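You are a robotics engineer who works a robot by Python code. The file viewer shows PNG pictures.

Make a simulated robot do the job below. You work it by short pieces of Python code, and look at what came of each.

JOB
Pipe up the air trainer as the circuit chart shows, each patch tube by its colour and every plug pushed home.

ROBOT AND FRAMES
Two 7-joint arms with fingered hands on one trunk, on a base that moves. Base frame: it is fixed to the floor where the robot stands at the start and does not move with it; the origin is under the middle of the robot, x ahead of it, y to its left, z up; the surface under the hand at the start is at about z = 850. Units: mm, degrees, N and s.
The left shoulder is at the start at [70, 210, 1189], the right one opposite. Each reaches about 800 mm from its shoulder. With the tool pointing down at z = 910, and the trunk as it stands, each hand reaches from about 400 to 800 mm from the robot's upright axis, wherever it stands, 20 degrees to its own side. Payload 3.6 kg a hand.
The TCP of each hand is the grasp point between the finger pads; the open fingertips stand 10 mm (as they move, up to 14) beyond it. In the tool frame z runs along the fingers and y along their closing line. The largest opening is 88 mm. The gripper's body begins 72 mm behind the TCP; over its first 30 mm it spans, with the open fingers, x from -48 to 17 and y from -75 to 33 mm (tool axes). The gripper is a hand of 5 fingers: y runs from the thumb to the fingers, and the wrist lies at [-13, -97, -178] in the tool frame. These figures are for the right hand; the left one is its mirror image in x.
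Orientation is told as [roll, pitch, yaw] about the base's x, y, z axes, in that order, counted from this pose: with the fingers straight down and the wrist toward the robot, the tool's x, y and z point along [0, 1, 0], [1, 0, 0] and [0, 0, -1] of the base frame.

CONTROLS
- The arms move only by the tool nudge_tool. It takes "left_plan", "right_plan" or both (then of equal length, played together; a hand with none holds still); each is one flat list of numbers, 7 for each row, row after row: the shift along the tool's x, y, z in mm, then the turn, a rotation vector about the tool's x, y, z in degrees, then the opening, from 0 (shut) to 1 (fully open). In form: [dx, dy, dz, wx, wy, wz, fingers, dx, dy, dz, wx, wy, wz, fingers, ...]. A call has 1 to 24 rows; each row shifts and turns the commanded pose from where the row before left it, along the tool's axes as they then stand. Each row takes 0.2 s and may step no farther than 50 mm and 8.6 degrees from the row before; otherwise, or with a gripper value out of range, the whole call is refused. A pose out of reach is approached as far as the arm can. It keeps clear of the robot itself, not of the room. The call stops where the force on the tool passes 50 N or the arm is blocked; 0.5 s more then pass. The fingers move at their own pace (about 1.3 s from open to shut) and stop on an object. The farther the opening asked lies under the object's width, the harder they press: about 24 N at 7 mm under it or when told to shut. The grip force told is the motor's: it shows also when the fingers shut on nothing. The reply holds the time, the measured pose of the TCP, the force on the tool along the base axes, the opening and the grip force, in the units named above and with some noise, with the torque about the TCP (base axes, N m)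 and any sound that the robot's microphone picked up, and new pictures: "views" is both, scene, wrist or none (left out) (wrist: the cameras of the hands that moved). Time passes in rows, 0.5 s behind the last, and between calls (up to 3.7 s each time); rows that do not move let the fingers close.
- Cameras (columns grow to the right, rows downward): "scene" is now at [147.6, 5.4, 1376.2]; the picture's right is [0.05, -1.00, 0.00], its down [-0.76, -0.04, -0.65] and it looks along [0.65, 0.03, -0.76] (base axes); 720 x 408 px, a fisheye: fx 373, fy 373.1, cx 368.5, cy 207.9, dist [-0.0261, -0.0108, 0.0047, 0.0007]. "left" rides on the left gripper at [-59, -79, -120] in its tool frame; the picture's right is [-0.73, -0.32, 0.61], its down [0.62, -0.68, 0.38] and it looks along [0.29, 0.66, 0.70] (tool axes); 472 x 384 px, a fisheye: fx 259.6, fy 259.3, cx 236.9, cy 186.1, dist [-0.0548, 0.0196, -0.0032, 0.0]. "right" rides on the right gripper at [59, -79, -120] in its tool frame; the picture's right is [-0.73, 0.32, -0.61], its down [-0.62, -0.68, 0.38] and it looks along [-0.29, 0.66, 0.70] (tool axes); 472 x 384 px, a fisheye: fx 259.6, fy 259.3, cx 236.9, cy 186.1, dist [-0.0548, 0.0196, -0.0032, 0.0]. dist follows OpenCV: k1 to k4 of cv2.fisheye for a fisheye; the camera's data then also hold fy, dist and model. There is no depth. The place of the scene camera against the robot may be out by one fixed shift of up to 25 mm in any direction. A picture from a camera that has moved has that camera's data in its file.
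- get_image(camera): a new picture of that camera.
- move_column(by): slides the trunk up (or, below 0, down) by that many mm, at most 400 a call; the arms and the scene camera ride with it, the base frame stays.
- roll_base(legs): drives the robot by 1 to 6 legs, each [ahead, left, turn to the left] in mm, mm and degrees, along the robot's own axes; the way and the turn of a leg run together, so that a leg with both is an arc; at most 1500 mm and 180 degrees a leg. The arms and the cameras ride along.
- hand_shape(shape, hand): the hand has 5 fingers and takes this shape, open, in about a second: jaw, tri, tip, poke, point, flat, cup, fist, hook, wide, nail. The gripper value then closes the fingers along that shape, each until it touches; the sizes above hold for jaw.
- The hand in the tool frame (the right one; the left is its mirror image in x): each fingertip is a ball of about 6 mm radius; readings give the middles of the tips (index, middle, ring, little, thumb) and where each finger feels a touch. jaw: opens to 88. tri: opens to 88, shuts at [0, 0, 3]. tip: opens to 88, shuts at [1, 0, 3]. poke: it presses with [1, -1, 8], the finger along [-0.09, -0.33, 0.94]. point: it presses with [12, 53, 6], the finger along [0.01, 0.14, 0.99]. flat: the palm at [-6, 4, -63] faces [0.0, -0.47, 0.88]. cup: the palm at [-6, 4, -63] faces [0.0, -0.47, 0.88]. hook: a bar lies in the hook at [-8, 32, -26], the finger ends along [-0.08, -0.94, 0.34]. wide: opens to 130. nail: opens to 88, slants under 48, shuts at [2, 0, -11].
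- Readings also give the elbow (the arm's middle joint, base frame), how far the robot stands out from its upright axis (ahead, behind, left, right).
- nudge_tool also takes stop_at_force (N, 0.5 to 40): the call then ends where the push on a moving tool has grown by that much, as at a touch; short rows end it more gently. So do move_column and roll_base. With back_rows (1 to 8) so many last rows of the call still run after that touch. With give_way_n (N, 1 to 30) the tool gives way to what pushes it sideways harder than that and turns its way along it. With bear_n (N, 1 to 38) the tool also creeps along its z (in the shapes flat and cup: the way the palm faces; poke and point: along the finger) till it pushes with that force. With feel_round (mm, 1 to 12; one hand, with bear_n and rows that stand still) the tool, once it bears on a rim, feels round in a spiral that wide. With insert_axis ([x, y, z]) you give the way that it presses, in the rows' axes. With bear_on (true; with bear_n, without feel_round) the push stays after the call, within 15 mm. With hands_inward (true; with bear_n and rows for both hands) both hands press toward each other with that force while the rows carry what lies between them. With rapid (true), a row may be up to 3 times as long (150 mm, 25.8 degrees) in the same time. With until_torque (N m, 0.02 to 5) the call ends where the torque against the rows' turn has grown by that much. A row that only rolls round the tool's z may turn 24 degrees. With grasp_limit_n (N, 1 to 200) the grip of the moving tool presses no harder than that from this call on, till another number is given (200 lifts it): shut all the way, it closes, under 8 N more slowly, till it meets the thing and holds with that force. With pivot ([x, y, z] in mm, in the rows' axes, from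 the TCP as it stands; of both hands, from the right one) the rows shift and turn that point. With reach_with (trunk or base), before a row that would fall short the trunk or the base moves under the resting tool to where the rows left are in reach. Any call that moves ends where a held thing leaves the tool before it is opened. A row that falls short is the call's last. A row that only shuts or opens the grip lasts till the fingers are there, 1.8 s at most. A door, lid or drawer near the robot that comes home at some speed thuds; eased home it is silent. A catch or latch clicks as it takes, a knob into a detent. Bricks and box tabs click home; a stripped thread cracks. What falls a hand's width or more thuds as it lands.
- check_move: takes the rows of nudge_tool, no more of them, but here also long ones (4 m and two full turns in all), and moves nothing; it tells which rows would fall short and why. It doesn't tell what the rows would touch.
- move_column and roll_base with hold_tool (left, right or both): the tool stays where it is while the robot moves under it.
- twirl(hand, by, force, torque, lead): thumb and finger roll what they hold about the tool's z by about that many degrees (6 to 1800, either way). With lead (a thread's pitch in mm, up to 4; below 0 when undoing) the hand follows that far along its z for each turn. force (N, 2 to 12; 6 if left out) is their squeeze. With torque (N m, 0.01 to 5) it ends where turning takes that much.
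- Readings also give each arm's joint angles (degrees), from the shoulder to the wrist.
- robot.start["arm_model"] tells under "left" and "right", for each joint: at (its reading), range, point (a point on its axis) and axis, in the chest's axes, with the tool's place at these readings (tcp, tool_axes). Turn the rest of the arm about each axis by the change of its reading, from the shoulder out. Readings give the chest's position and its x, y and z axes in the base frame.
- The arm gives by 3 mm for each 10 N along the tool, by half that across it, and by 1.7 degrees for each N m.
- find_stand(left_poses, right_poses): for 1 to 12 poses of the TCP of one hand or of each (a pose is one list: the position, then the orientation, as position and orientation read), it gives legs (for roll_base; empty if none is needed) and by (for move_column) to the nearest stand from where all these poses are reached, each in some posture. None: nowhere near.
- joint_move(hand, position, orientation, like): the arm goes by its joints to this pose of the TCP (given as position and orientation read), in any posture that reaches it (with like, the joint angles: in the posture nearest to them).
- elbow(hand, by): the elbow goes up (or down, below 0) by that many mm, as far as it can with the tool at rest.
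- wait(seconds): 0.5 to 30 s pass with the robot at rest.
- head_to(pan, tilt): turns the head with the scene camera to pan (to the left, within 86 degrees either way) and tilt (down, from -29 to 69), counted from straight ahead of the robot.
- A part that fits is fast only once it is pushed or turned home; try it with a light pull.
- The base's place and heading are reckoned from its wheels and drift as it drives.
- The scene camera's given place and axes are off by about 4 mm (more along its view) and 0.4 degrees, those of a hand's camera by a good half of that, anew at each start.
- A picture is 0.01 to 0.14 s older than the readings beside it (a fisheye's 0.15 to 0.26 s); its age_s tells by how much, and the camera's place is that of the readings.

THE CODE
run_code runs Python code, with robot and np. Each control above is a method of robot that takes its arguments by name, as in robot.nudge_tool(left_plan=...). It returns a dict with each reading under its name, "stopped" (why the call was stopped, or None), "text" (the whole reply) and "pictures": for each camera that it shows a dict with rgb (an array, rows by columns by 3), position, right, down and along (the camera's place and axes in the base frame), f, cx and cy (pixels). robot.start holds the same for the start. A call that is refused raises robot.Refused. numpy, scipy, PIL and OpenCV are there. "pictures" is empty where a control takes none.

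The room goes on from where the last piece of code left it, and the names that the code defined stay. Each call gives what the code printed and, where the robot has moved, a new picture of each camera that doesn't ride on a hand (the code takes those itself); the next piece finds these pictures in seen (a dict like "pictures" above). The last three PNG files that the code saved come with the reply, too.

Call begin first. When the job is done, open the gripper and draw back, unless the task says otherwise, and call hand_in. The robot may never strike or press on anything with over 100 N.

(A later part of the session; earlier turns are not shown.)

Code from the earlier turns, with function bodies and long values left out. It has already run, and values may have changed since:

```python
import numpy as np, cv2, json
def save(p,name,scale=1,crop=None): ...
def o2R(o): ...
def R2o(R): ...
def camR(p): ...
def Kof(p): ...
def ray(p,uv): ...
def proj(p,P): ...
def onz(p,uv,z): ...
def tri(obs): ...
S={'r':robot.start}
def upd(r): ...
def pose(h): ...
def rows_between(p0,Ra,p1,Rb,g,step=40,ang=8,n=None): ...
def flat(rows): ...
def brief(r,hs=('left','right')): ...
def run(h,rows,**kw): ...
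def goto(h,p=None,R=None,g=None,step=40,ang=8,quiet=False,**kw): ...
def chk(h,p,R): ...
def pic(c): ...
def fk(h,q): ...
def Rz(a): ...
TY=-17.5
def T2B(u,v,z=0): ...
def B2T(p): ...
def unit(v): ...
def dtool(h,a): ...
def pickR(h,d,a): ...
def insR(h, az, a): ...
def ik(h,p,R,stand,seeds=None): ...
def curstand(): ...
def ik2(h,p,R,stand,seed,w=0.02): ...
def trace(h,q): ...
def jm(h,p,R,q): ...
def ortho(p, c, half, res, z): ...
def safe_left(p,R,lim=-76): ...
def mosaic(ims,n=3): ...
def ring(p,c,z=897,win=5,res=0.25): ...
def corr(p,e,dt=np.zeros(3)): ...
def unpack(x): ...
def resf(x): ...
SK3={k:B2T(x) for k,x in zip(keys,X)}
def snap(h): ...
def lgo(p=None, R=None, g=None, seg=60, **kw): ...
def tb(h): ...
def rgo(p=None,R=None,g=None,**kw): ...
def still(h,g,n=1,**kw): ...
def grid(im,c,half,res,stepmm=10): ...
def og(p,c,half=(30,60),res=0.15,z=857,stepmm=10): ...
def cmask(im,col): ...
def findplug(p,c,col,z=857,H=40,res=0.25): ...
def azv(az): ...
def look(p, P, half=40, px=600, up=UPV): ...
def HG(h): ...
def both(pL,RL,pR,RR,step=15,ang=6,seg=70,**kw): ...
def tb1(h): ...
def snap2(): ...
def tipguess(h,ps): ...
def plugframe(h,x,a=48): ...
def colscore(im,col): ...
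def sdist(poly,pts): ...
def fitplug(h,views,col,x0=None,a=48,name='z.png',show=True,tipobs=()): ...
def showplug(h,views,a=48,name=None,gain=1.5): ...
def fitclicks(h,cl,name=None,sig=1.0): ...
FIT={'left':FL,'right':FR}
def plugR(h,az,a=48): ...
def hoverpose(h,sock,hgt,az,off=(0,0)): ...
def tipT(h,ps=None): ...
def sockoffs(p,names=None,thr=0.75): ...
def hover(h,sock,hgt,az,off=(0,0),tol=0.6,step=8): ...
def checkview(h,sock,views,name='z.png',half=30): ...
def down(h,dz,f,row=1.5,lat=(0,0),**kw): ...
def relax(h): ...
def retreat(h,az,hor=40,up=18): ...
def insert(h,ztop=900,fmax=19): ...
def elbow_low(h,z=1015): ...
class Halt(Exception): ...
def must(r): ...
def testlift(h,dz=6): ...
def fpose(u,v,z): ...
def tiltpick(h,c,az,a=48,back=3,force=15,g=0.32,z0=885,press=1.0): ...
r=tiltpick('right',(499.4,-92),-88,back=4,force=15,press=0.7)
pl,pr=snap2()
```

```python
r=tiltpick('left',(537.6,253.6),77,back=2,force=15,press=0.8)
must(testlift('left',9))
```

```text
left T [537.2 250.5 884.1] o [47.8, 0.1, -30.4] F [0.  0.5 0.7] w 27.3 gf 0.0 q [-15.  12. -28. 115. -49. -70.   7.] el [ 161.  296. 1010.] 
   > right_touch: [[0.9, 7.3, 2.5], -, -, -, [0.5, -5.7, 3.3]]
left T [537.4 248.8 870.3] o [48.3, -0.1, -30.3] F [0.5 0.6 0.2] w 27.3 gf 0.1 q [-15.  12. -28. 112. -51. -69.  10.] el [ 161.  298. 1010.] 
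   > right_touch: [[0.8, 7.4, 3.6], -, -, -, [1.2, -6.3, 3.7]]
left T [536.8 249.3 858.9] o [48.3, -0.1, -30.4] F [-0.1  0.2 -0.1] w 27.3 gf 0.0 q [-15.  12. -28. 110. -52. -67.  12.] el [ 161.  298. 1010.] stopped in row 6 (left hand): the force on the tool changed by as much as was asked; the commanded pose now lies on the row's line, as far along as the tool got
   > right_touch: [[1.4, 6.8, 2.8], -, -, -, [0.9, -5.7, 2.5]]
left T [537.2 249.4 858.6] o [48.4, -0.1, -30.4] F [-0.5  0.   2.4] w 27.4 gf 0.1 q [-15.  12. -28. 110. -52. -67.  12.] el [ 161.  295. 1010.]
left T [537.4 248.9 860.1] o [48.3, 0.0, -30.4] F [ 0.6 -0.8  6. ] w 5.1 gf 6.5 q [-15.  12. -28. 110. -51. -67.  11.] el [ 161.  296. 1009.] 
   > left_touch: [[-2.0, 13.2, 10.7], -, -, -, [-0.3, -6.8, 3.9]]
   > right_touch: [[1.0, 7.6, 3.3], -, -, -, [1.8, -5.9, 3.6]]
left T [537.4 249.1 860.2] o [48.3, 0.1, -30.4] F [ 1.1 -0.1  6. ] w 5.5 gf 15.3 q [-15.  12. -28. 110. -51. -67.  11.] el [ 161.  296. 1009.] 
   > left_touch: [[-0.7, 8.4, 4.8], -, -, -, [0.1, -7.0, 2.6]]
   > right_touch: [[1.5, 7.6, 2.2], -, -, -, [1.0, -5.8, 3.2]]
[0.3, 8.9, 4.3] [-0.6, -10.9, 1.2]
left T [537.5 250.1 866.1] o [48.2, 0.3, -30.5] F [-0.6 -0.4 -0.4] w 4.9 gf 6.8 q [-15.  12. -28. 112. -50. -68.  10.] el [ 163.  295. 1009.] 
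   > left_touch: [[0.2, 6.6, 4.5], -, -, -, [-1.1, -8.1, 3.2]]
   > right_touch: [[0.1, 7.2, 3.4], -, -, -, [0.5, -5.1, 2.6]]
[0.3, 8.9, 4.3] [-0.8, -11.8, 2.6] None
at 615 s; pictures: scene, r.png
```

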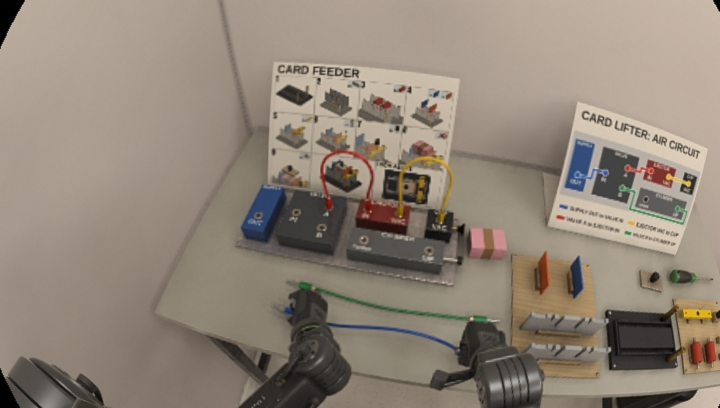

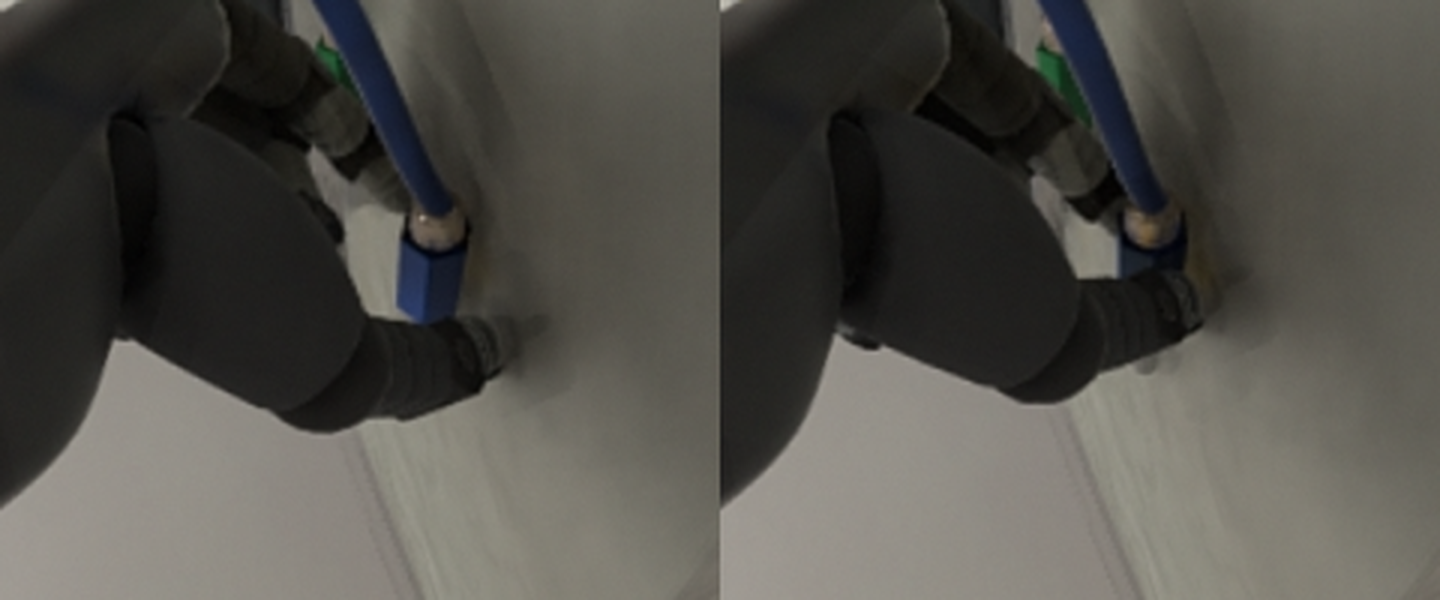

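```python
must(lgo(T2B(537,243,885),step=5))
must(lgo(T2B(535,210,912),pickR('left',azv(84),5),step=10,ang=6))
must(both(T2B(535,165,930),insR('left',-85,48),T2B(525,-15,930),insR('right',85,48)))
r=still('left',0.0,2,grasp_limit_n=20); r=still('right',0.0,2,grasp_limit_n=20)
must(both(T2B(560,160,945),insR('left',-80,48),T2B(580,45,945),insR('right',70,48)))
print(S['r']['stands out'])
```

```text
left T [537.4 242.9 885.2] o [48.2, 0.3, -30.5] F [ 0.5 -0.  -0.2] w 4.9 gf 7.0 q [-15.  11. -28. 115. -50. -71.   6.] el [ 162.  291. 1010.] 
   > left_touch: [[-0.7, 5.6, 4.0], -, -, -, [-0.9, -8.2, 2.6]]
   > right_touch: [[-0.3, 6.7, 3.0], -, -, -, [1.0, -6.4, 3.6]]
left T [535.9 209.5 912.2] o [4.9, 0.0, -23.4] F [-0.5  0.   0.2] w 4.2 gf 6.7 q [-14.  12. -13. 128.  -3. -76.  10.] el [ 167.  300. 1009.] 
   > left_touch: [[0.5, 5.3, 4.0], -, -, -, [-0.7, -7.7, 3.1]]
   > right_touch: [[-0.3, 7.0, 3.8], -, -, -, [0.8, -5.4, 3.5]]
left T [535.8 164.5 931. ] o [-42.1, 0.0, -12.4] F [-0.1 -0.   0. ] w 4.2 gf 7.1 q [-20.  14.  -1. 124.  41. -55.  22.] el [ 137.  320. 1020.]
right T [525.2 -15.  929.9] o [41.8, -0.4, -22.6] F [-0.3  0.  -0.4] w 6.6 gf 7.1 q [-19.  12. -16. 125.  23. -52.  36.] el [ 143. -233. 1015.] 
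   > left_touch: [[-0.1, 5.0, 3.6], -, -, -, [-2.1, -7.9, 2.2]]
   > right_touch: [[-0.1, 6.7, 3.5], -, -, -, [-0.1, -5.8, 2.8]]
left T [535.8 164.6 930.7] o [-42.1, 0.0, -12.4] F [0.4 0.2 0.2] w 4.8 gf 9.1 q [-20.  14.  -1. 124.  41. -55.  22.] el [ 137.  320. 1020.] 
   > left_touch: [[0.2, 5.7, 4.3], -, -, -, [-0.8, -8.4, 2.3]]
   > right_touch: [[0.4, 7.4, 3.2], -, -, -, [-0.1, -6.1, 3.8]]
right T [525.1 -14.9 929.8] o [41.9, -0.4, -22.5] F [-0.1 -0.4  0.4] w 6.8 gf 9.2 q [-19.  12. -16. 125.  23. -52.  35.] el [ 142. -233. 1018.] 
   > left_touch: [[-0.5, 6.4, 3.3], -, -, -, [-1.6, -7.9, 3.5]]
   > right_touch: [[0.8, 6.5, 2.7], -, -, -, [0.5, -5.8, 2.7]]
left T [559.3 159.8 944.4] o [-42.2, 0.2, -7.3] F [-0.5  0.   0.2] w 4.7 gf 8.9 q [-17.  13.  -3. 124.  32. -56.  32.] el [ 158.  313. 1015.]
right T [580.1  44.9 944.4] o [41.8, 0.2, -37.1] F [-0.1  0.4 -1. ] w 6.8 gf 9.4 q [ -7.   7. -31. 118.  -8. -56.  68.] el [ 204. -195. 1003.] 
   > left_touch: [[0.3, 5.7, 4.3], -, -, -, [-0.9, -7.4, 3.2]]
   > right_touch: [[-0.3, 6.5, 2.2], -, -, -, [0.9, -5.6, 2.8]]
[463.0, 267.0, 336.0, 298.0]
at 626 s; pictures: scene
```

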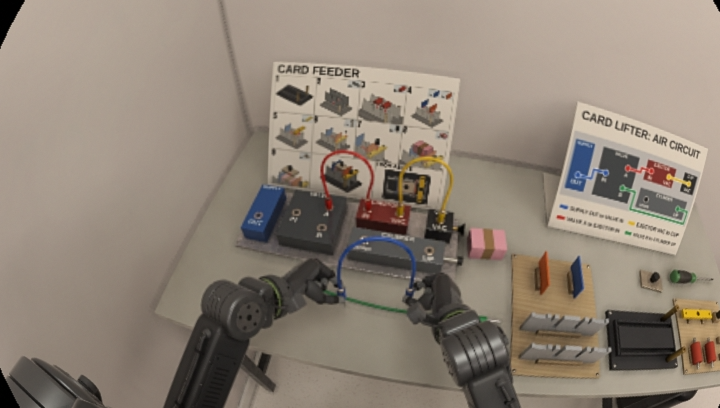

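```python
must(upd(robot.move_column(by=30)))
must(upd(robot.roll_base(legs=[[62,70,0],[0,0,15]]))); r=S['r']; print(B2T(r['chest position']),r['robot x, y, heading'],r['stands out']); tb1('left'); tb('right')
r=upd(robot.head_to(pan=5,tilt=52))
must(both(T2B(620,375,965),insR('left',-65,48),T2B(665,270,975),insR('right',75,48),seg=40))
V2=snap2()
must(both(T2B(680,375,985),insR('left',-70,48),T2B(630,270,960),insR('right',80,48),seg=40))
V3=snap2()
for p in V2+V3: sockoffs(p)
showplug('right',[V2[1],V2[0],V3[0]],name='zr.png'); showplug('left',[V2[0],V2[1],V3[1]],name='zl.png')
```

```text
[ 209.5  107.5 1337.3] [229.4, 37.0, -2.4] [463.0, 267.0, 338.0, 298.0]
left T [577.7 332.5 974.5] o [-42.4, 0.1, 7.7] F [ 0.4 -0.3  0.1] w 4.4 gf 8.6 q [-17.  13.  -3. 125.  33. -56.  32.] el [ 149.  380. 1044.]
right T [626.  227.6 973.9] o [41.8, 0.2, -22.2] F [-0.2 -0.2 -0.7] w 6.8 gf 9.3 q [ -6.   7. -31. 118.  -8. -57.  68.] el [ 321. -100. 1030.] 
   > left_touch: [[-0.6, 6.2, 4.9], -, -, -, [-1.6, -6.7, 3.2]]
   > right_touch: [[0.5, 6.8, 3.5], -, -, -, [-0.1, -5.2, 3.1]]
left T [619.8 374.7 965.5] o [-41.6, -0.4, 7.4] F [ 0.6 -0.5  0.1] w 4.3 gf 8.9 q [ -7.  16.  -2. 114.  38. -56.  29.] el [ 189.  410. 1042.]
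right T [665.6 270.4 975.4] o [41.7, 0.0, -32.4] F [ 0.3 -0.4 -0.4] w 6.8 gf 9.3 q [  4.   2. -38. 107. -21. -62.  86.] el [ 369.  -60. 1033.] 
   > left_touch: [[0.0, 6.8, 3.9], -, -, -, [-0.8, -6.3, 3.2]]
   > right_touch: [[-0.1, 7.1, 3.4], -, -, -, [0.0, -6.0, 2.4]]
left T [678.  373.9 985.2] o [-42.0, -0.1, 2.3] F [-0.1 -0.   0.5] w 4.3 gf 9.1 q [  6.  17.  -6. 104.  43. -60.  26.] el [ 258.  427. 1046.]
right T [628.8 270.7 959.7] o [42.1, -0.3, -27.3] F [ 0.4  0.1 -0.6] w 6.8 gf 8.9 q [  6.  11. -48. 110. -20. -60.  94.] el [ 389. -102. 1034.] 
   > left_touch: [[0.3, 6.5, 3.8], -, -, -, [-0.2, -7.1, 3.0]]
   > right_touch: [[0.1, 6.9, 2.8], -, -, -, [-0.1, -6.0, 2.8]]
left VIN[1.5 2.2]0.88 DOWN[1.2 1.2]0.86
right OUT[2.  1.8]0.90 VIN[2.2 1.8]0.90
left VIN[0.2 3. ]0.94 B[0.5 3.2]0.92
right OUT[0.5 3. ]0.88
at 635 s; pictures: scene, zr.png, zl.png
```

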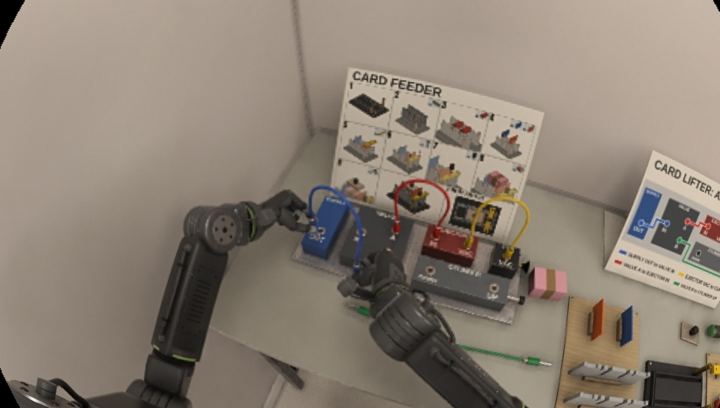

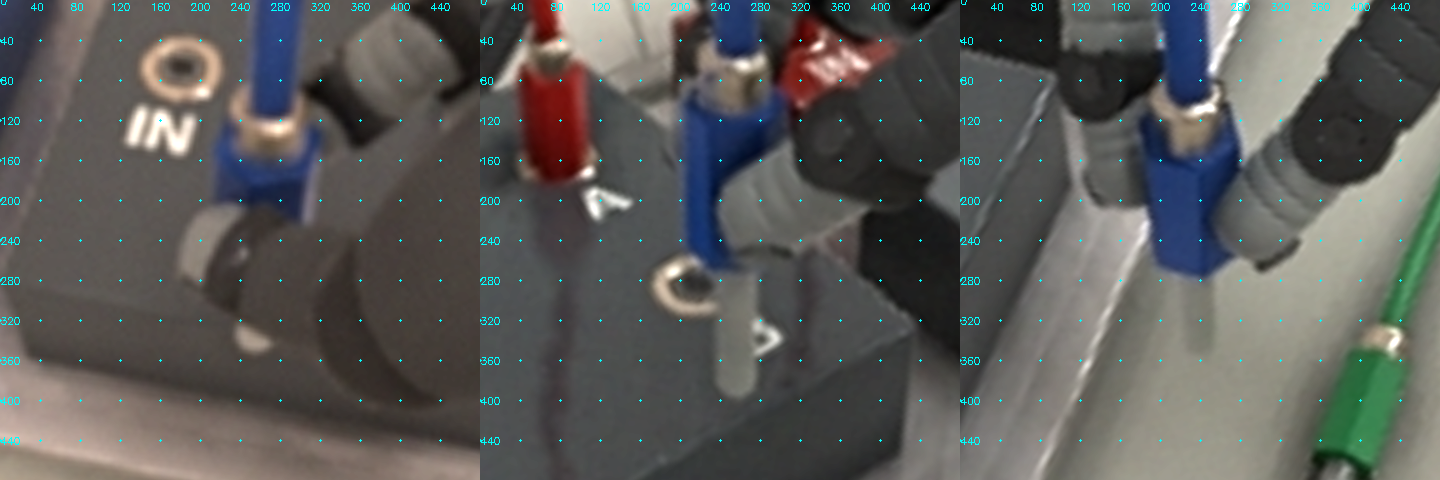

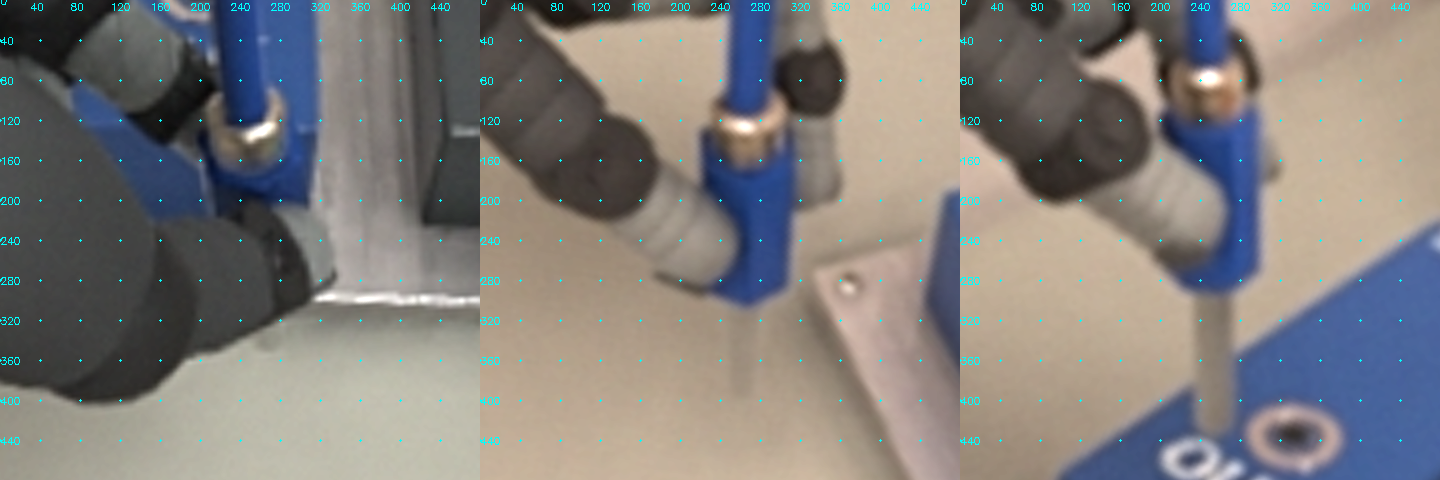

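```python
for k in SK3: SK3[k]=SK3[k]+np.array([1.1,2.3,0])
FIT['right']=fitclicks('right',[[(268,110),(254,335)],[(253,52),(256,382)],[(228,98),(237,340)]])
FIT['left']=fitclicks('left',[[(246,112),(264,333)],[(267,113),(260,388)],[(247,68),(254,424)]])
P,R=hoverpose('right','VIN',-31,48); chk('right',P,R)
for nm,v in dict(knuckle=(0,45,-60),little=(-48,35,-50),midknuck=(-20,38,-30),cam=(59,-79,-120),wrist=(-13,-97,-178)).items(): print('    ',nm,B2T(P+R@np.array(v)))
must(both(*hoverpose('left',(715,400,900),25,-65),*hoverpose('right','VIN',20,48,(-25,0)),seg=40))
V4=snap2(); sockoffs(V4[0]); sockoffs(V4[1]); print(S['r']['stands out'])
showplug('right',[V4[1],V4[0]],name='zr.png'); save(mosaic([V4[0]['rgb'],V4[1]['rgb']],2),'r.png',1.6)
```

```text
right collar [ 10.3   2.1 -12.6] tilt deg [ 0.5 -1.8] +- [0.4 0.4] L 62.0 tip [-32.1   0.1  35.3] pinch along 18.5 off 3.6 offs [-0.  -0.   0.8 -0.6 -0.2  0.8] chi2 3.3
left collar [-12.1   1.5  -8.1] tilt deg [-2.7 -2.9] +- [0.4 0.5] L 61.9 tip [28.3 -1.7 41.2] pinch along 16.2 off 3.0 offs [ 0.1 -0.   0.6  0.5 -1.4 -0.4] chi2 3.6
every row is in reach
right fingertips at the last pose, as now bent (base frame): [[810.0, 61.0, 914.0], [768.0, 50.0, 949.0], [756.0, 45.0, 944.0], [746.0, 40.0, 941.0], [799.0, 78.0, 915.0]]
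     knuckle [750.5 247.5 962.8]
     little [724.4 231.6 923.2]
     midknuck [749.4 255.1 926.9]
     cam [ 659.5  335.5 1043. ]
     wrist [ 584.4  278.8 1038.2]
left T [712.6 404.8 976.6] o [-39.6, -3.2, 7.6] F [-0.8  0.1 -0.2] w 4.7 gf 9.0 q [ 10.  15.  -6.  97.  38. -55.  26.] el [ 280.  423. 1049.]
right T [721.2 305.9 965.5] o [41.5, -1.5, -59.4] F [-0.4 -0.2 -0.8] w 6.7 gf 8.8 q [ 24.  -5. -54.  82. -35. -81. 125.] el [ 452.    1. 1066.] 
   > left_touch: [[-0.2, 6.3, 4.0], -, -, -, [-1.0, -6.6, 2.5]]
   > right_touch: [[1.1, 7.4, 4.5], -, -, -, [1.9, -6.5, 3.1]]
left OUT[-0.8  0.2]0.95 VIN[-0.5  0.8]0.81 B[-0.5  0.8]0.92
right OUT[ 0.2 -0.2]0.93
[590.0, 267.0, 350.0, 270.0]
at 639 s; pictures: scene, zr.png, r.png
```

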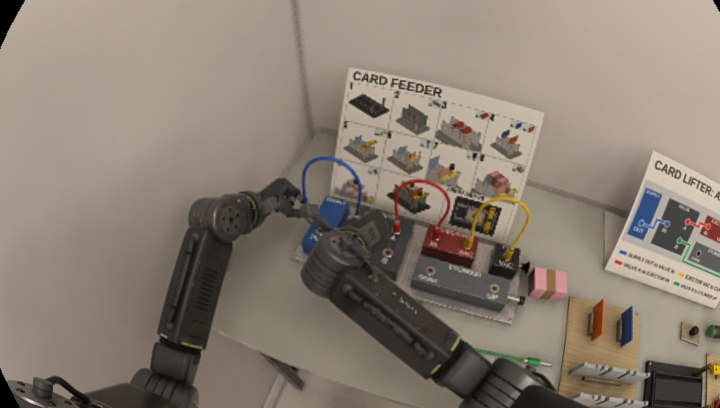

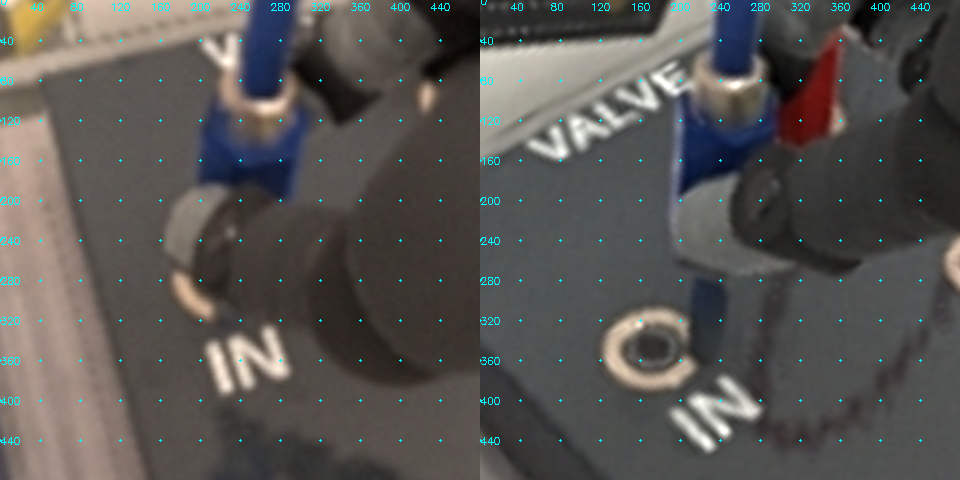

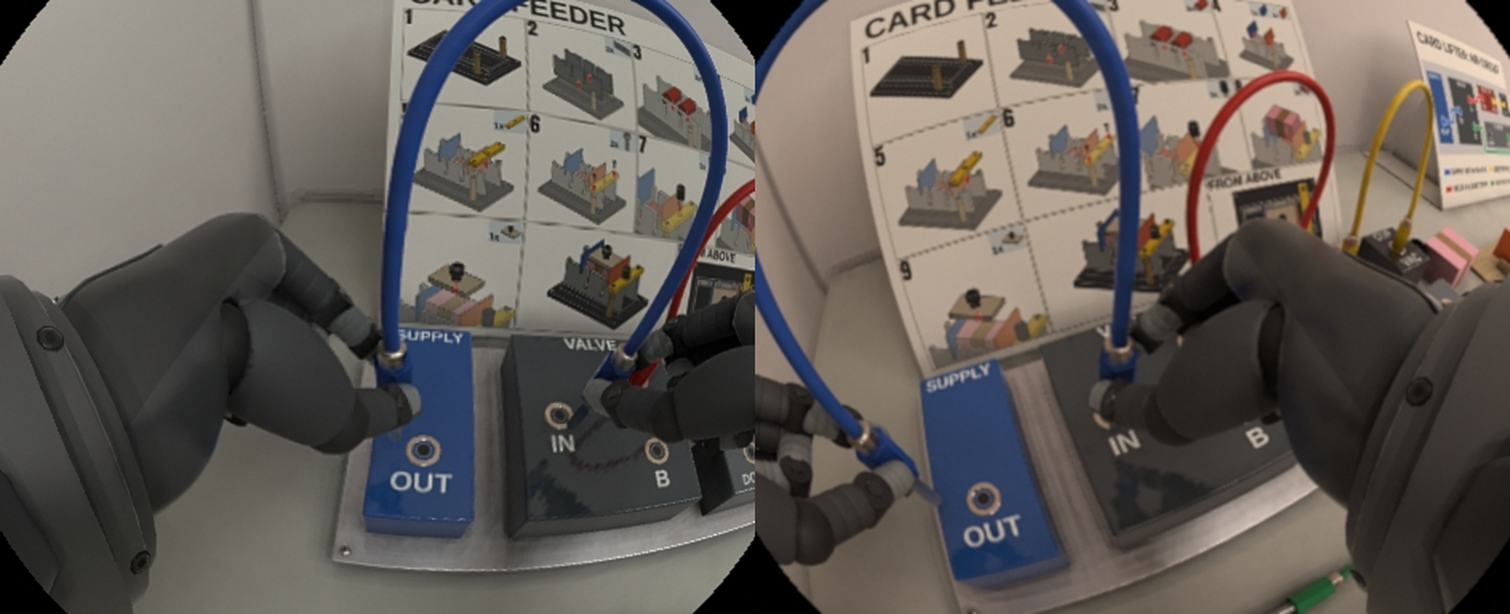

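```python
FIT['right']=fitclicks('right',[[(259,87),None],[(250,69),(227,352)]])
r=hover('right','VIN',10,50); r=hover('right','VIN',3,50)
pl,pr=snap2(); sockoffs(pl); sockoffs(pr)
checkview('right','VIN',[pl,pr])
```

```text
right collar [ 12.3   4.3 -12.4] tilt deg [ 3.8 -2.7] +- [0.6 1.2] L 62.0 tip [-27.3   1.2  37.8] pinch along 19.8 off 4.3 offs [-0.  -0.1  0.5  0.6] chi2 1.0
right T [741.6 305.4 956.6] o [38.2, -2.7, -57.5] F [-0.   0.8  0.6] w 6.7 gf 9.5 q [ 31.  -3. -58.  77. -27. -81. 126.] el [ 487.    4. 1083.]
tip [745.4 304.8 910.1] target [745.5 304.7 909.9]
right T [741.9 305.3 949.5] o [38.2, -2.7, -57.5] F [-0.6 -0.2  0.2] w 6.7 gf 8.5 q [ 32.  -2. -61.  75. -25. -81. 129.] el [ 492.   -2. 1088.]
tip [745.8 304.7 903. ] target [745.5 304.7 902.9]
left OUT[-0.8  0.5]0.96 VIN[-0.8  0.8]0.81 B[-0.5  1. ]0.95
right OUT[-1.  2.]0.96
at 644 s; pictures: scene, z.png
```

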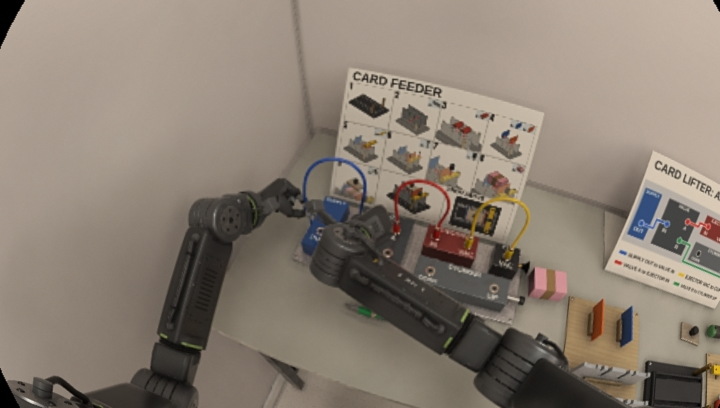

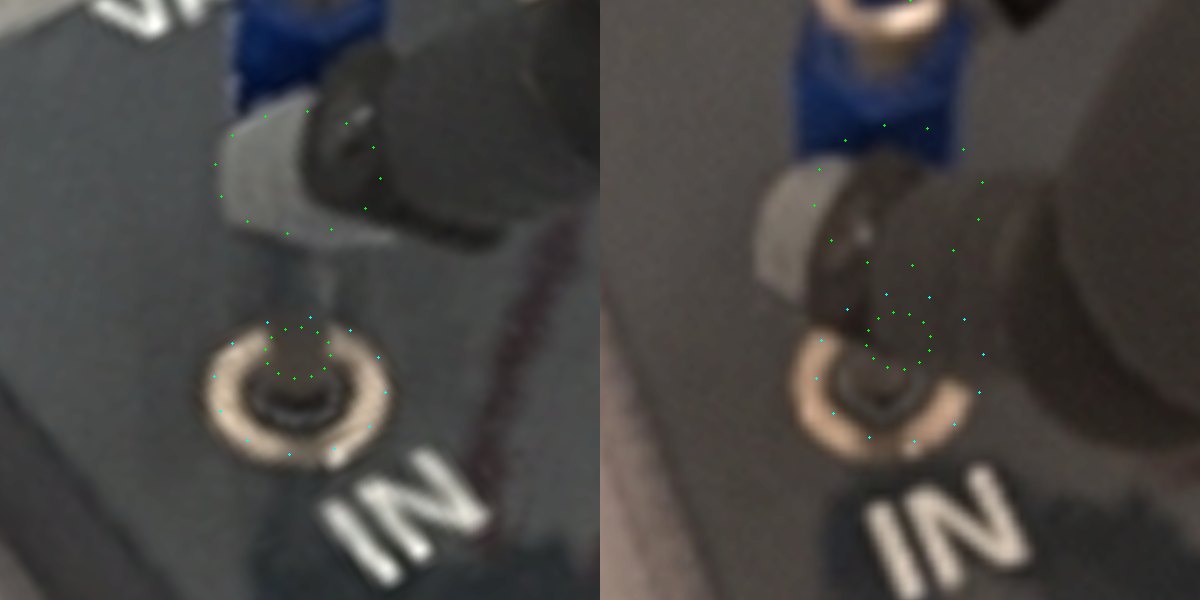

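```python
ok=insert('right')
pl,pr=snap2(); checkview('right','VIN',[pl,pr]); tb1('right')
```

```text
tip [746.  304.5 898.5] F [-0.6  0.   0.1] T [0.04, 0.02, 0.02] w 6.7 gf 9.6  ['right_touch: [[1.1, 6.8, 4.1], -, -, -, [1.5, -6.7, 2.9]]']
tip [744.7 303.6 892.7] F [ 0.3 -0.1 -0.7] T [0.03, -0.01, 0.02] w 6.7 gf 9.0  ['right_touch: [[1.2, 7.3, 3.9], -, -, -, [0.4, -6.3, 2.8]]']
tip [746.4 305.2 888.2] F [-0.2  0.4  0.4] T [0.04, 0.03, 0.0] w 7.1 gf 10.9  ['right_touch: [[3.8, 7.5, 3.4], -, -, -, [2.2, -6.8, 3.2]]']
tip [745.1 304.1 885.3] F [ 2.2 -0.4 -0.5] T [-0.04, -0.02, 0.0] w 5.2 gf 19.8 stopped in row 4 (right hand): the force ['right_touch: [[1.2, 8.1, 3.9], -, -, -, [0.8, -4.4, 2.4]]']
tip [744.8 304.5 884.8] F [ 2.9 -1.6  3.2] T [-0.05, -0.02, -0.02] w 5.2 gf 19.9  ['right_touch: [[1.4, 7.1, 4.1], -, -, -, [0.8, -4.8, 1.6]]']
tip [746.1 305.8 883.2] F [ 3.4 -2.   6.5] T [-0.02, -0.07, -0.01] w 5.3 gf 20.2  ['right_touch: [[0.8, 8.0, 4.2], -, -, -, [0.9, -5.7, 2.5]]']
tip [745.3 305.6 880. ] F [ 4.  -0.5  5.3] T [-0.02, -0.1, -0.01] w 5.3 gf 19.5  ['right_touch: [[0.6, 7.9, 4.4], -, -, -, [1.1, -5.5, 1.6]]']
tip [746.5 304.9 879.9] F [ 3.7 -1.7 10. ] T [-0.01, -0.08, -0.02] w 5.4 gf 20.3  ['right_touch: [[0.2, 7.9, 3.4], -, -, -, [1.7, -4.8, 1.9]]']
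tip [746.1 306.4 879.4] F [ 3.3 -1.8 11.2] T [-0.0, -0.02, -0.03] w 6.1 gf 20.0  ['right_touch: [[0.7, 8.0, 4.1], -, -, -, [1.8, -5.0, 2.6]]']
tip [746.3 305.8 877.1] F [ 4.9 -2.8 14.6] T [-0.02, -0.09, 0.01] w 6.3 gf 20.1  ['right_touch: [[0.8, 7.5, 4.5], -, -, -, [1.5, -4.7, 2.7]]']
tip [746.4 305.6 873.9] F [ 3.6 -1.9 11.5] T [0.03, -0.06, -0.03] w 6.3 gf 20.3  ['right_touch: [[1.2, 7.8, 4.2], -, -, -, [0.8, -5.2, 2.8]]']
tip [747.  305.8 871.9] F [ 3.7 -2.5 12. ] T [0.01, -0.08, 0.0] w 6.4 gf 20.2  ['right_touch: [[0.6, 8.3, 4.1], -, -, -, [0.9, -4.3, 2.0]]']
tip [746.5 305.2 867.7] F [ 3.5 -2.5 11.1] T [-0.01, -0.09, -0.03] w 6.4 gf 20.1  ['right_touch: [[1.0, 8.1, 4.1], -, -, -, [1.6, -5.6, 2.0]]', 'heard: snap']
tip [747.1 305.5 866. ] F [ 3.6 -2.7 15. ] T [0.01, -0.08, -0.08] w 6.4 gf 19.8  ['right_touch: [[0.9, 7.9, 4.5], -, -, -, [0.3, -5.3, 1.8]]']
snapped True
right T [742.7 305.9 912.4] o [38.8, -3.0, -57.1] F [ 4.1 -1.8 14.7] w 6.4 gf 20.2 q [ 36.  -1. -70.  67. -21. -77. 139.] el [ 502.    4. 1096.]
at 659 s; pictures: scene, z.png
```

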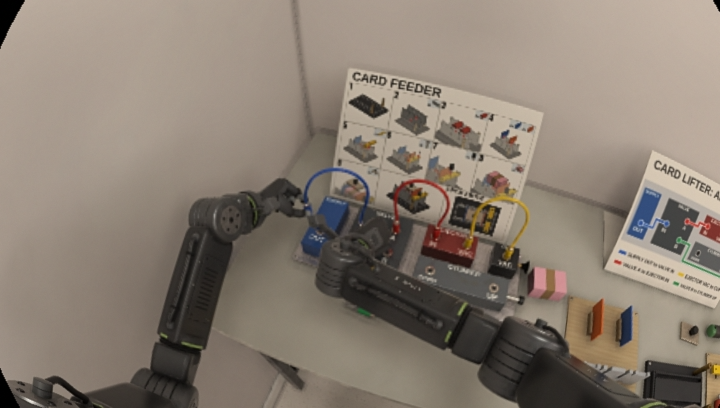

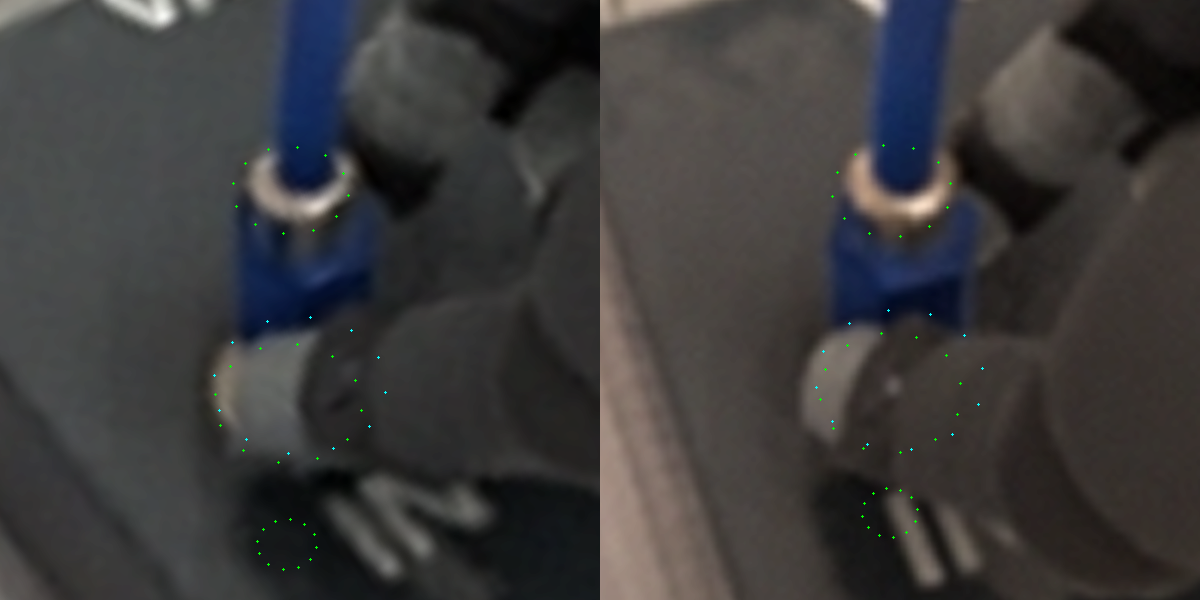

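```python
relax('right'); r=still('right',0.28)
must(retreat('right',45,42,18))
must(rgo(T2B(680,262,950),insR('right',72,48),step=12))
must(lgo(*hoverpose('left','OUT',18,-65,(-6,8)),step=8))
V4=snap2(); sockoffs(V4[0]); sockoffs(V4[1])
showplug('left',[V4[0],V4[1]],name='zl.png')
```

```text
relaxed [747.  305.5 869.5] [0.7 1.2 1.7]
right T [743.3 306.1 916. ] o [38.2, -2.8, -57.2] F [-0.6 -0.4  0.3] w 24.5 gf 0.1 q [ 36.  -1. -70.  68. -20. -77. 138.] el [ 503.    1. 1096.] 
   > left_touch: [[-2.2, 6.2, 3.9], -, -, -, [-2.3, -7.2, 3.2]]
right T [713.7 275.5 933.7] o [38.2, -2.7, -57.1] F [-0.2  0.2  0.2] w 24.6 gf 0.1 q [ 24.   2. -59.  84. -30. -81. 127.] el [ 459.  -32. 1064.] 
   > left_touch: [[-0.8, 6.0, 4.3], -, -, -, [-0.9, -6.9, 3.7]]
right T [679.4 262.8 950.1] o [42.1, -0.1, -35.7] F [-0.2  0.4 -0.6] w 24.6 gf 0.1 q [ 22.  17. -61. 102. -18. -66. 117.] el [ 464. -111. 1062.] 
   > left_touch: [[-1.4, 5.4, 4.0], -, -, -, [-1.5, -6.3, 3.1]]
left T [714.  394.9 968.3] o [-39.5, -3.3, 7.7] F [ 0.1  0.3 -0.4] w 5.7 gf 9.5 q [ 10.  14.  -6.  96.  36. -53.  26.] el [ 278.  416. 1050.] 
   > left_touch: [[-1.8, 6.1, 4.2], -, -, -, [-1.7, -6.6, 2.6]]
left OUT[-1.8  1.5]0.89 B[-1.2  1.8]0.95
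right OUT[-0.8  1.2]0.89
at 670 s; pictures: scene, zl.png
```

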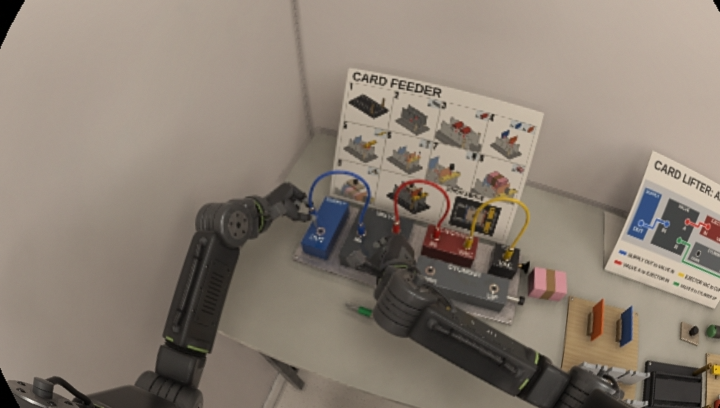

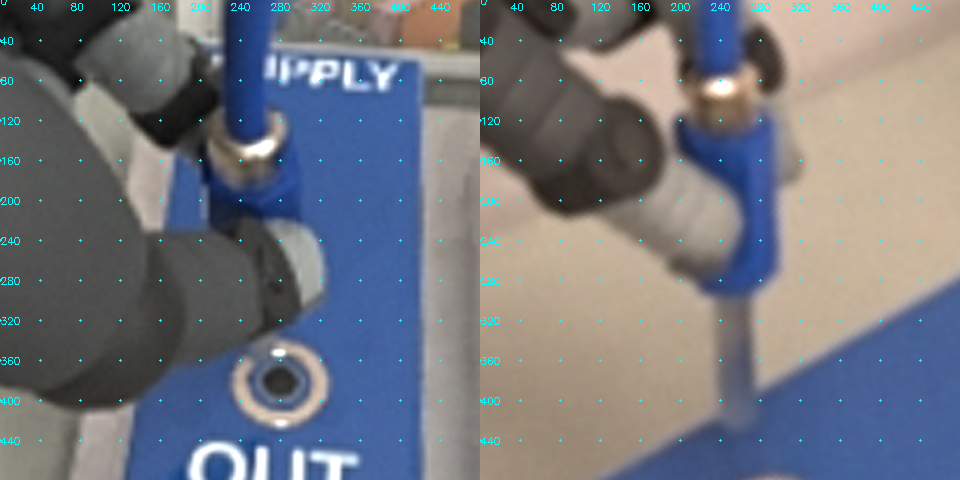

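```python
for k in SK3: SK3[k]=SK3[k]+np.array([-1.4,1.4,0])
FIT['left']=fitclicks('left',[[(247,130),(256,345)],[(240,76),(258,415)]])
r=hover('left','OUT',10,-65); r=hover('left','OUT',3,-65)
pl,pr=snap2(); sockoffs(pl); sockoffs(pr)
checkview('left','OUT',[pl,pr])
```

```text
left collar [-10.7  -1.4 -10.3] tilt deg [-4.9 -1.8] +- [0.4 0.6] L 62.0 tip [27.9 -3.3 40.6] pinch along 16.9 off 1.1 offs [-0.   0.1  0.5 -0.6] chi2 1.0
left T [720.7 388.7 960.4] o [-36.7, -1.3, 7.0] F [-0.3  0.3  0.1] w 6.1 gf 9.3 q [ 12.  13.  -8.  94.  33. -56.  28.] el [ 294.  416. 1052.]
tip [719.4 386.  911.1] target [719.4 385.9 909.9]
left T [720.1 388.5 951.5] o [-37.4, -1.7, 7.6] F [ 0.4 -0.4  0.4] w 6.0 gf 9.6 q [ 12.  13.  -8.  93.  34. -53.  27.] el [ 291.  414. 1052.]
tip [719.5 385.5 902.2] target [719.4 385.9 902.9]
left B[ 1.2 -1. ]0.95
right OUT[ 0.5 -0.5]0.77
at 676 s; pictures: scene, z.png
```

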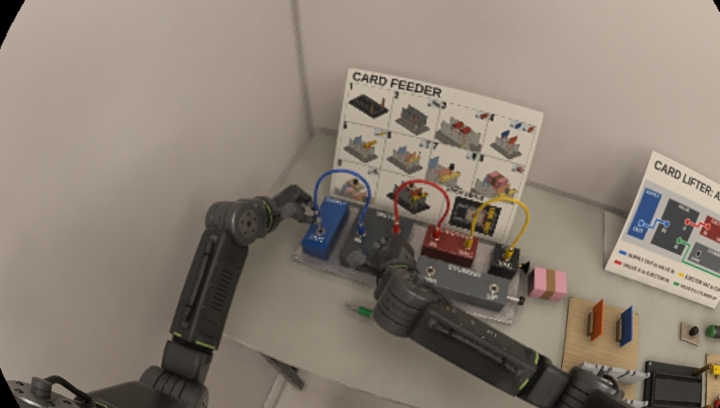

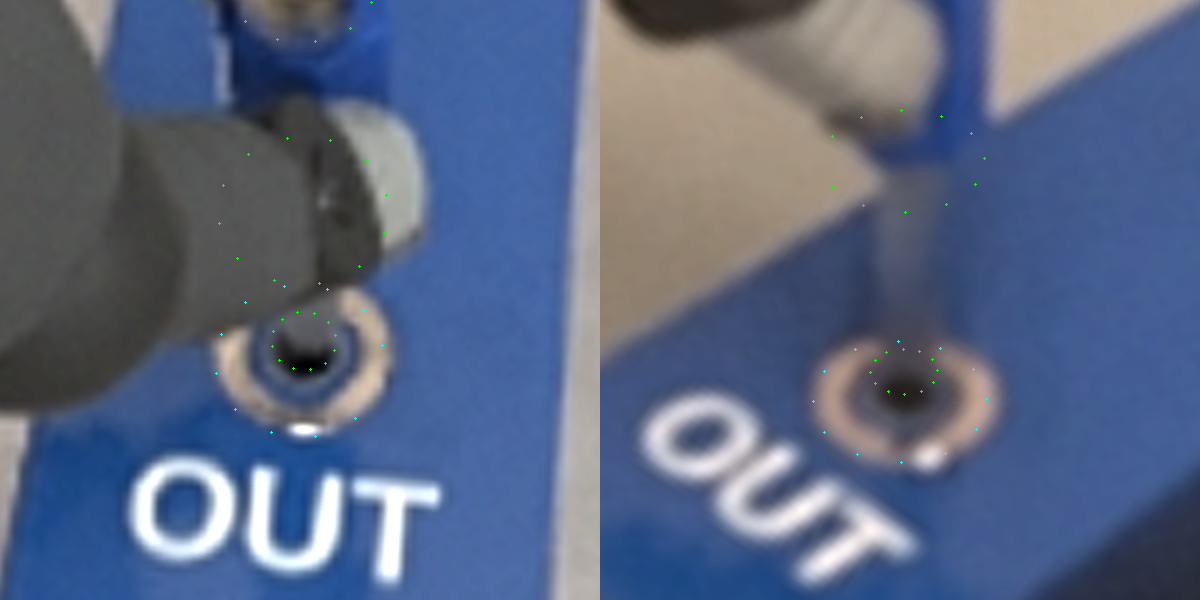

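```python
ok=insert('left')
pl,pr=snap2(); checkview('left','OUT',[pl,pr]); tb1('left')
```

```text
tip [721.2 385.8 898.4] F [-0.4 -0.7 -0.6] T [-0.03, 0.03, -0.01] w 6.0 gf 9.3  ['left_touch: [[-1.8, 6.1, 4.1], -, -, -, [-1.9, -7.4, 3.2]]']
tip [720.6 386.4 891.5] F [-1.   0.6 -0.1] T [-0.03, 0.01, -0.01] w 6.0 gf 9.0  ['left_touch: [[-1.9, 5.9, 4.2], -, -, -, [-2.1, -7.2, 4.1]]']
tip [720.6 386.5 887.6] F [ 0.1 -0.2  0.8] T [-0.03, 0.01, 0.03] w 6.0 gf 9.2  ['left_touch: [[-2.5, 6.1, 4.3], -, -, -, [-1.9, -7.0, 2.8]]']
tip [720.5 387.3 886.1] F [-0.2 -0.7  3.9] T [-0.02, -0.05, -0.01] w 4.5 gf 20.1  ['left_touch: [[-0.8, 6.5, 3.9], -, -, -, [-1.2, -7.1, 3.4]]']
tip [721.8 385.9 885.8] F [-0.1  0.9  6.4] T [0.01, 0.0, -0.02] w 4.2 gf 20.2  ['left_touch: [[-0.3, 6.2, 3.9], -, -, -, [-2.0, -7.0, 3.0]]']
tip [719.6 386.5 882.2] F [-1.1  0.3  4.9] T [0.01, -0.05, -0.03] w 4.0 gf 20.3  ['left_touch: [[-1.2, 6.1, 4.2], -, -, -, [-2.8, -6.9, 3.4]]']
tip [720.6 386.5 879.1] F [-0.6 -1.3  5.8] T [0.0, -0.01, 0.01] w 4.0 gf 20.4  ['left_touch: [[-0.7, 6.0, 3.9], -, -, -, [-2.4, -7.3, 2.9]]']
tip [721.7 387.  879.5] F [-0.7 -1.5  8.9] T [-0.02, -0.05, 0.0] w 4.0 gf 19.7  ['left_touch: [[-1.8, 6.2, 4.2], -, -, -, [-2.4, -6.1, 1.9]]']
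tip [720.8 386.2 877.7] F [-0.2 -1.1 11.7] T [-0.04, -0.04, -0.01] w 4.3 gf 19.5  ['left_touch: [[-0.8, 4.8, 4.0], -, -, -, [-1.4, -7.7, 2.0]]']
tip [721.  386.4 876. ] F [-0.2 -1.5 13.7] T [-0.01, -0.03, 0.02] w 4.7 gf 20.3  ['left_touch: [[-1.5, 4.8, 3.8], -, -, -, [-2.1, -7.8, 1.9]]']
tip [720.5 386.3 871.8] F [-2.9 -2.5 12.8] T [-0.03, -0.04, 0.02] w 4.7 gf 20.0  ['left_touch: [[-1.0, 4.7, 3.0], -, -, -, [-2.2, -7.6, 1.4]]']
tip [719.9 386.4 871. ] F [-1.2 -3.  11.1] T [-0.07, 0.01, -0.03] w 4.7 gf 20.2  ['left_touch: [[-0.9, 5.1, 2.9], -, -, -, [-1.0, -8.2, 2.5]]']
tip [720.8 385.6 867.1] F [-2.  -3.2 12.1] T [-0.02, 0.0, -0.03] w 4.7 gf 19.5  ['left_touch: [[-1.6, 4.7, 2.8], -, -, -, [-1.8, -7.7, 2.3]]', 'heard: snap']
tip [721.2 386.8 865.7] F [-2.8 -3.8 14.2] T [-0.09, 0.02, -0.04] w 4.7 gf 20.3  ['left_touch: [[-0.5, 4.8, 3.3], -, -, -, [-0.2, -7.7, 1.1]]']
snapped True
left T [721.5 390.  914.9] o [-37.7, -2.0, 7.6] F [-2.3 -4.2 14.3] w 4.7 gf 19.9 q [ 12.  13.  -9.  85.  36. -46.  22.] el [ 289.  409. 1050.]
at 689 s; pictures: scene, z.png
```

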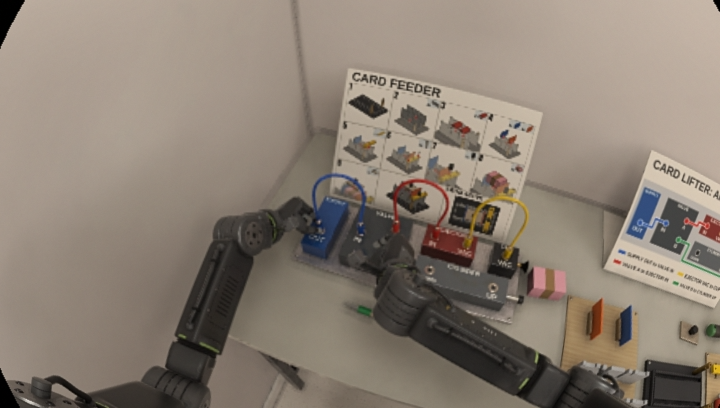

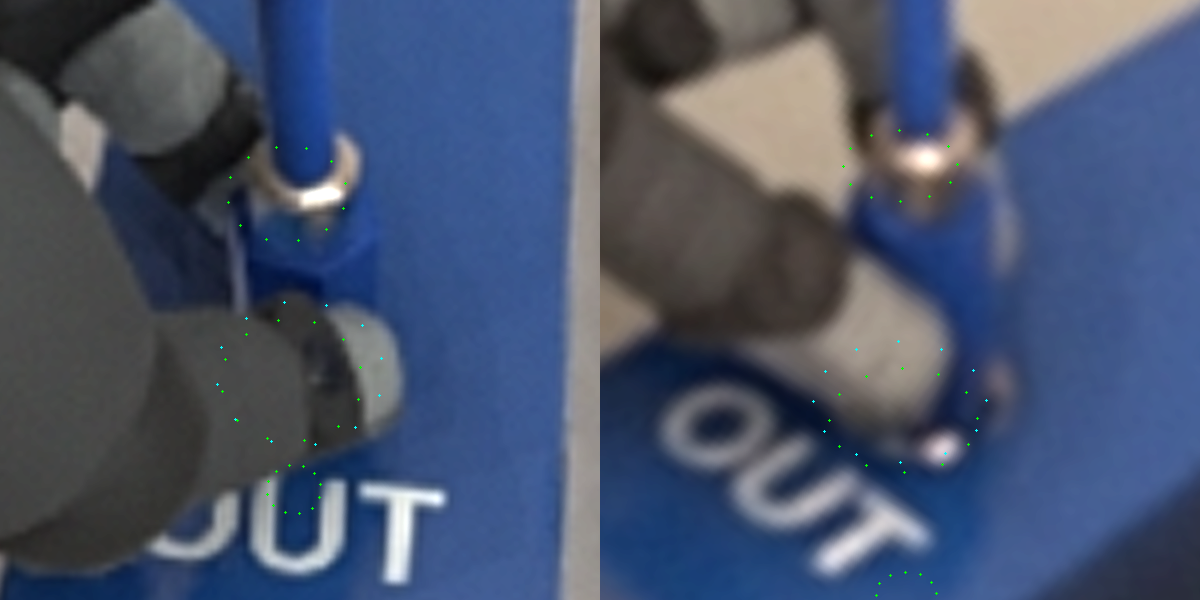

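```python
relax('left'); r=still('left',0.28)
must(retreat('left',-62,32,20))
must(rgo(T2B(625,170,960),insR('right',80,50),step=20))
must(lgo(T2B(630,400,960),insR('left',-62,50),step=15,seg=45))
must(lgo(T2B(600,360,965),insR('left',-65,52),step=15,seg=45))
must(upd(robot.roll_base(legs=[[0,0,-15],[-62,-76,0]]))); must(upd(robot.move_column(by=-25)))
r=S['r']; print(B2T(r['chest position']),r['robot x, y, heading'],r['stands out']); tb1('left'); tb1('right')
elbow_low('right',1005); elbow_low('left',1015)
r=upd(robot.head_to(pan=12,tilt=50))
```

```text
relaxed [719.7 385.2 867.8] [ 0.8 -1.3  1.7]
left T [720.4 388.6 917.2] o [-37.4, -1.7, 7.6] F [-0.5 -0.6 -0.3] w 25.6 gf 0.1 q [ 11.  13.  -9.  86.  35. -47.  23.] el [ 288.  409. 1049.] 
left T [705.9 416.6 937.6] o [-37.4, -1.7, 7.6] F [ 0.9 -0.3 -0.1] w 25.6 gf 0.1 q [ 10.  17.  -7.  91.  39. -51.  23.] el [ 277.  430. 1052.] 
right T [626.5 169.4 959.8] o [40.4, 0.0, -27.5] F [ 0.3 -0.2 -0.7] w 24.6 gf 0.0 q [ 14.  38. -60. 123. -13. -63. 114.] el [ 445. -224. 1091.] 
left T [629.7 399.2 961. ] o [-39.9, 0.2, 10.4] F [ 0.7 -0.1  0.2] w 25.6 gf 0.1 q [ -5.  18.  -2. 111.  37. -55.  31.] el [ 200.  419. 1044.] 
left T [600.1 359.7 965.3] o [-38.1, -0.1, 7.8] F [ 0.4  0.4 -0.2] w 25.6 gf 0.0 q [-11.  16.  -4. 119.  32. -57.  33.] el [ 172.  403. 1041.] 
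[ 149.    29.8 1312.4] [152.4, -17.3, -17.7] [482.0, 267.0, 357.0, 453.0]
left T [591.4 171.7 941.2] o [-38.0, -0.2, -7.5] F [-0.2 -0.1  0. ] w 25.6 gf 0.1 q [-11.  16.  -4. 119.  32. -57.  33.] el [ 191.  323. 1017.]
right T [567.5 -19.1 934.4] o [40.1, 0.0, -42.9] F [ 1.  -0.9  0. ] w 24.6 gf 0.2 q [ 14.  38. -61. 123. -13. -63. 114.] el [ 291. -351. 1067.]
right T [565.9 -19.2 935.4] o [40.0, -0.1, -42.7] F [ 0.   0.  -0.2] w 24.6 gf 0.1 q [ -8.  20. -34. 123. -11. -57.  83.] el [ 199. -271. 1016.]
left T [590.7 172.6 940.6] o [-38.0, -0.2, -7.5] F [ 0.3 -0.9 -0.8] w 25.6 gf 0.0 q [-11.  16.  -4. 119.  32. -57.  33.] el [ 192.  327. 1017.]
at 708 s; pictures: scene
```

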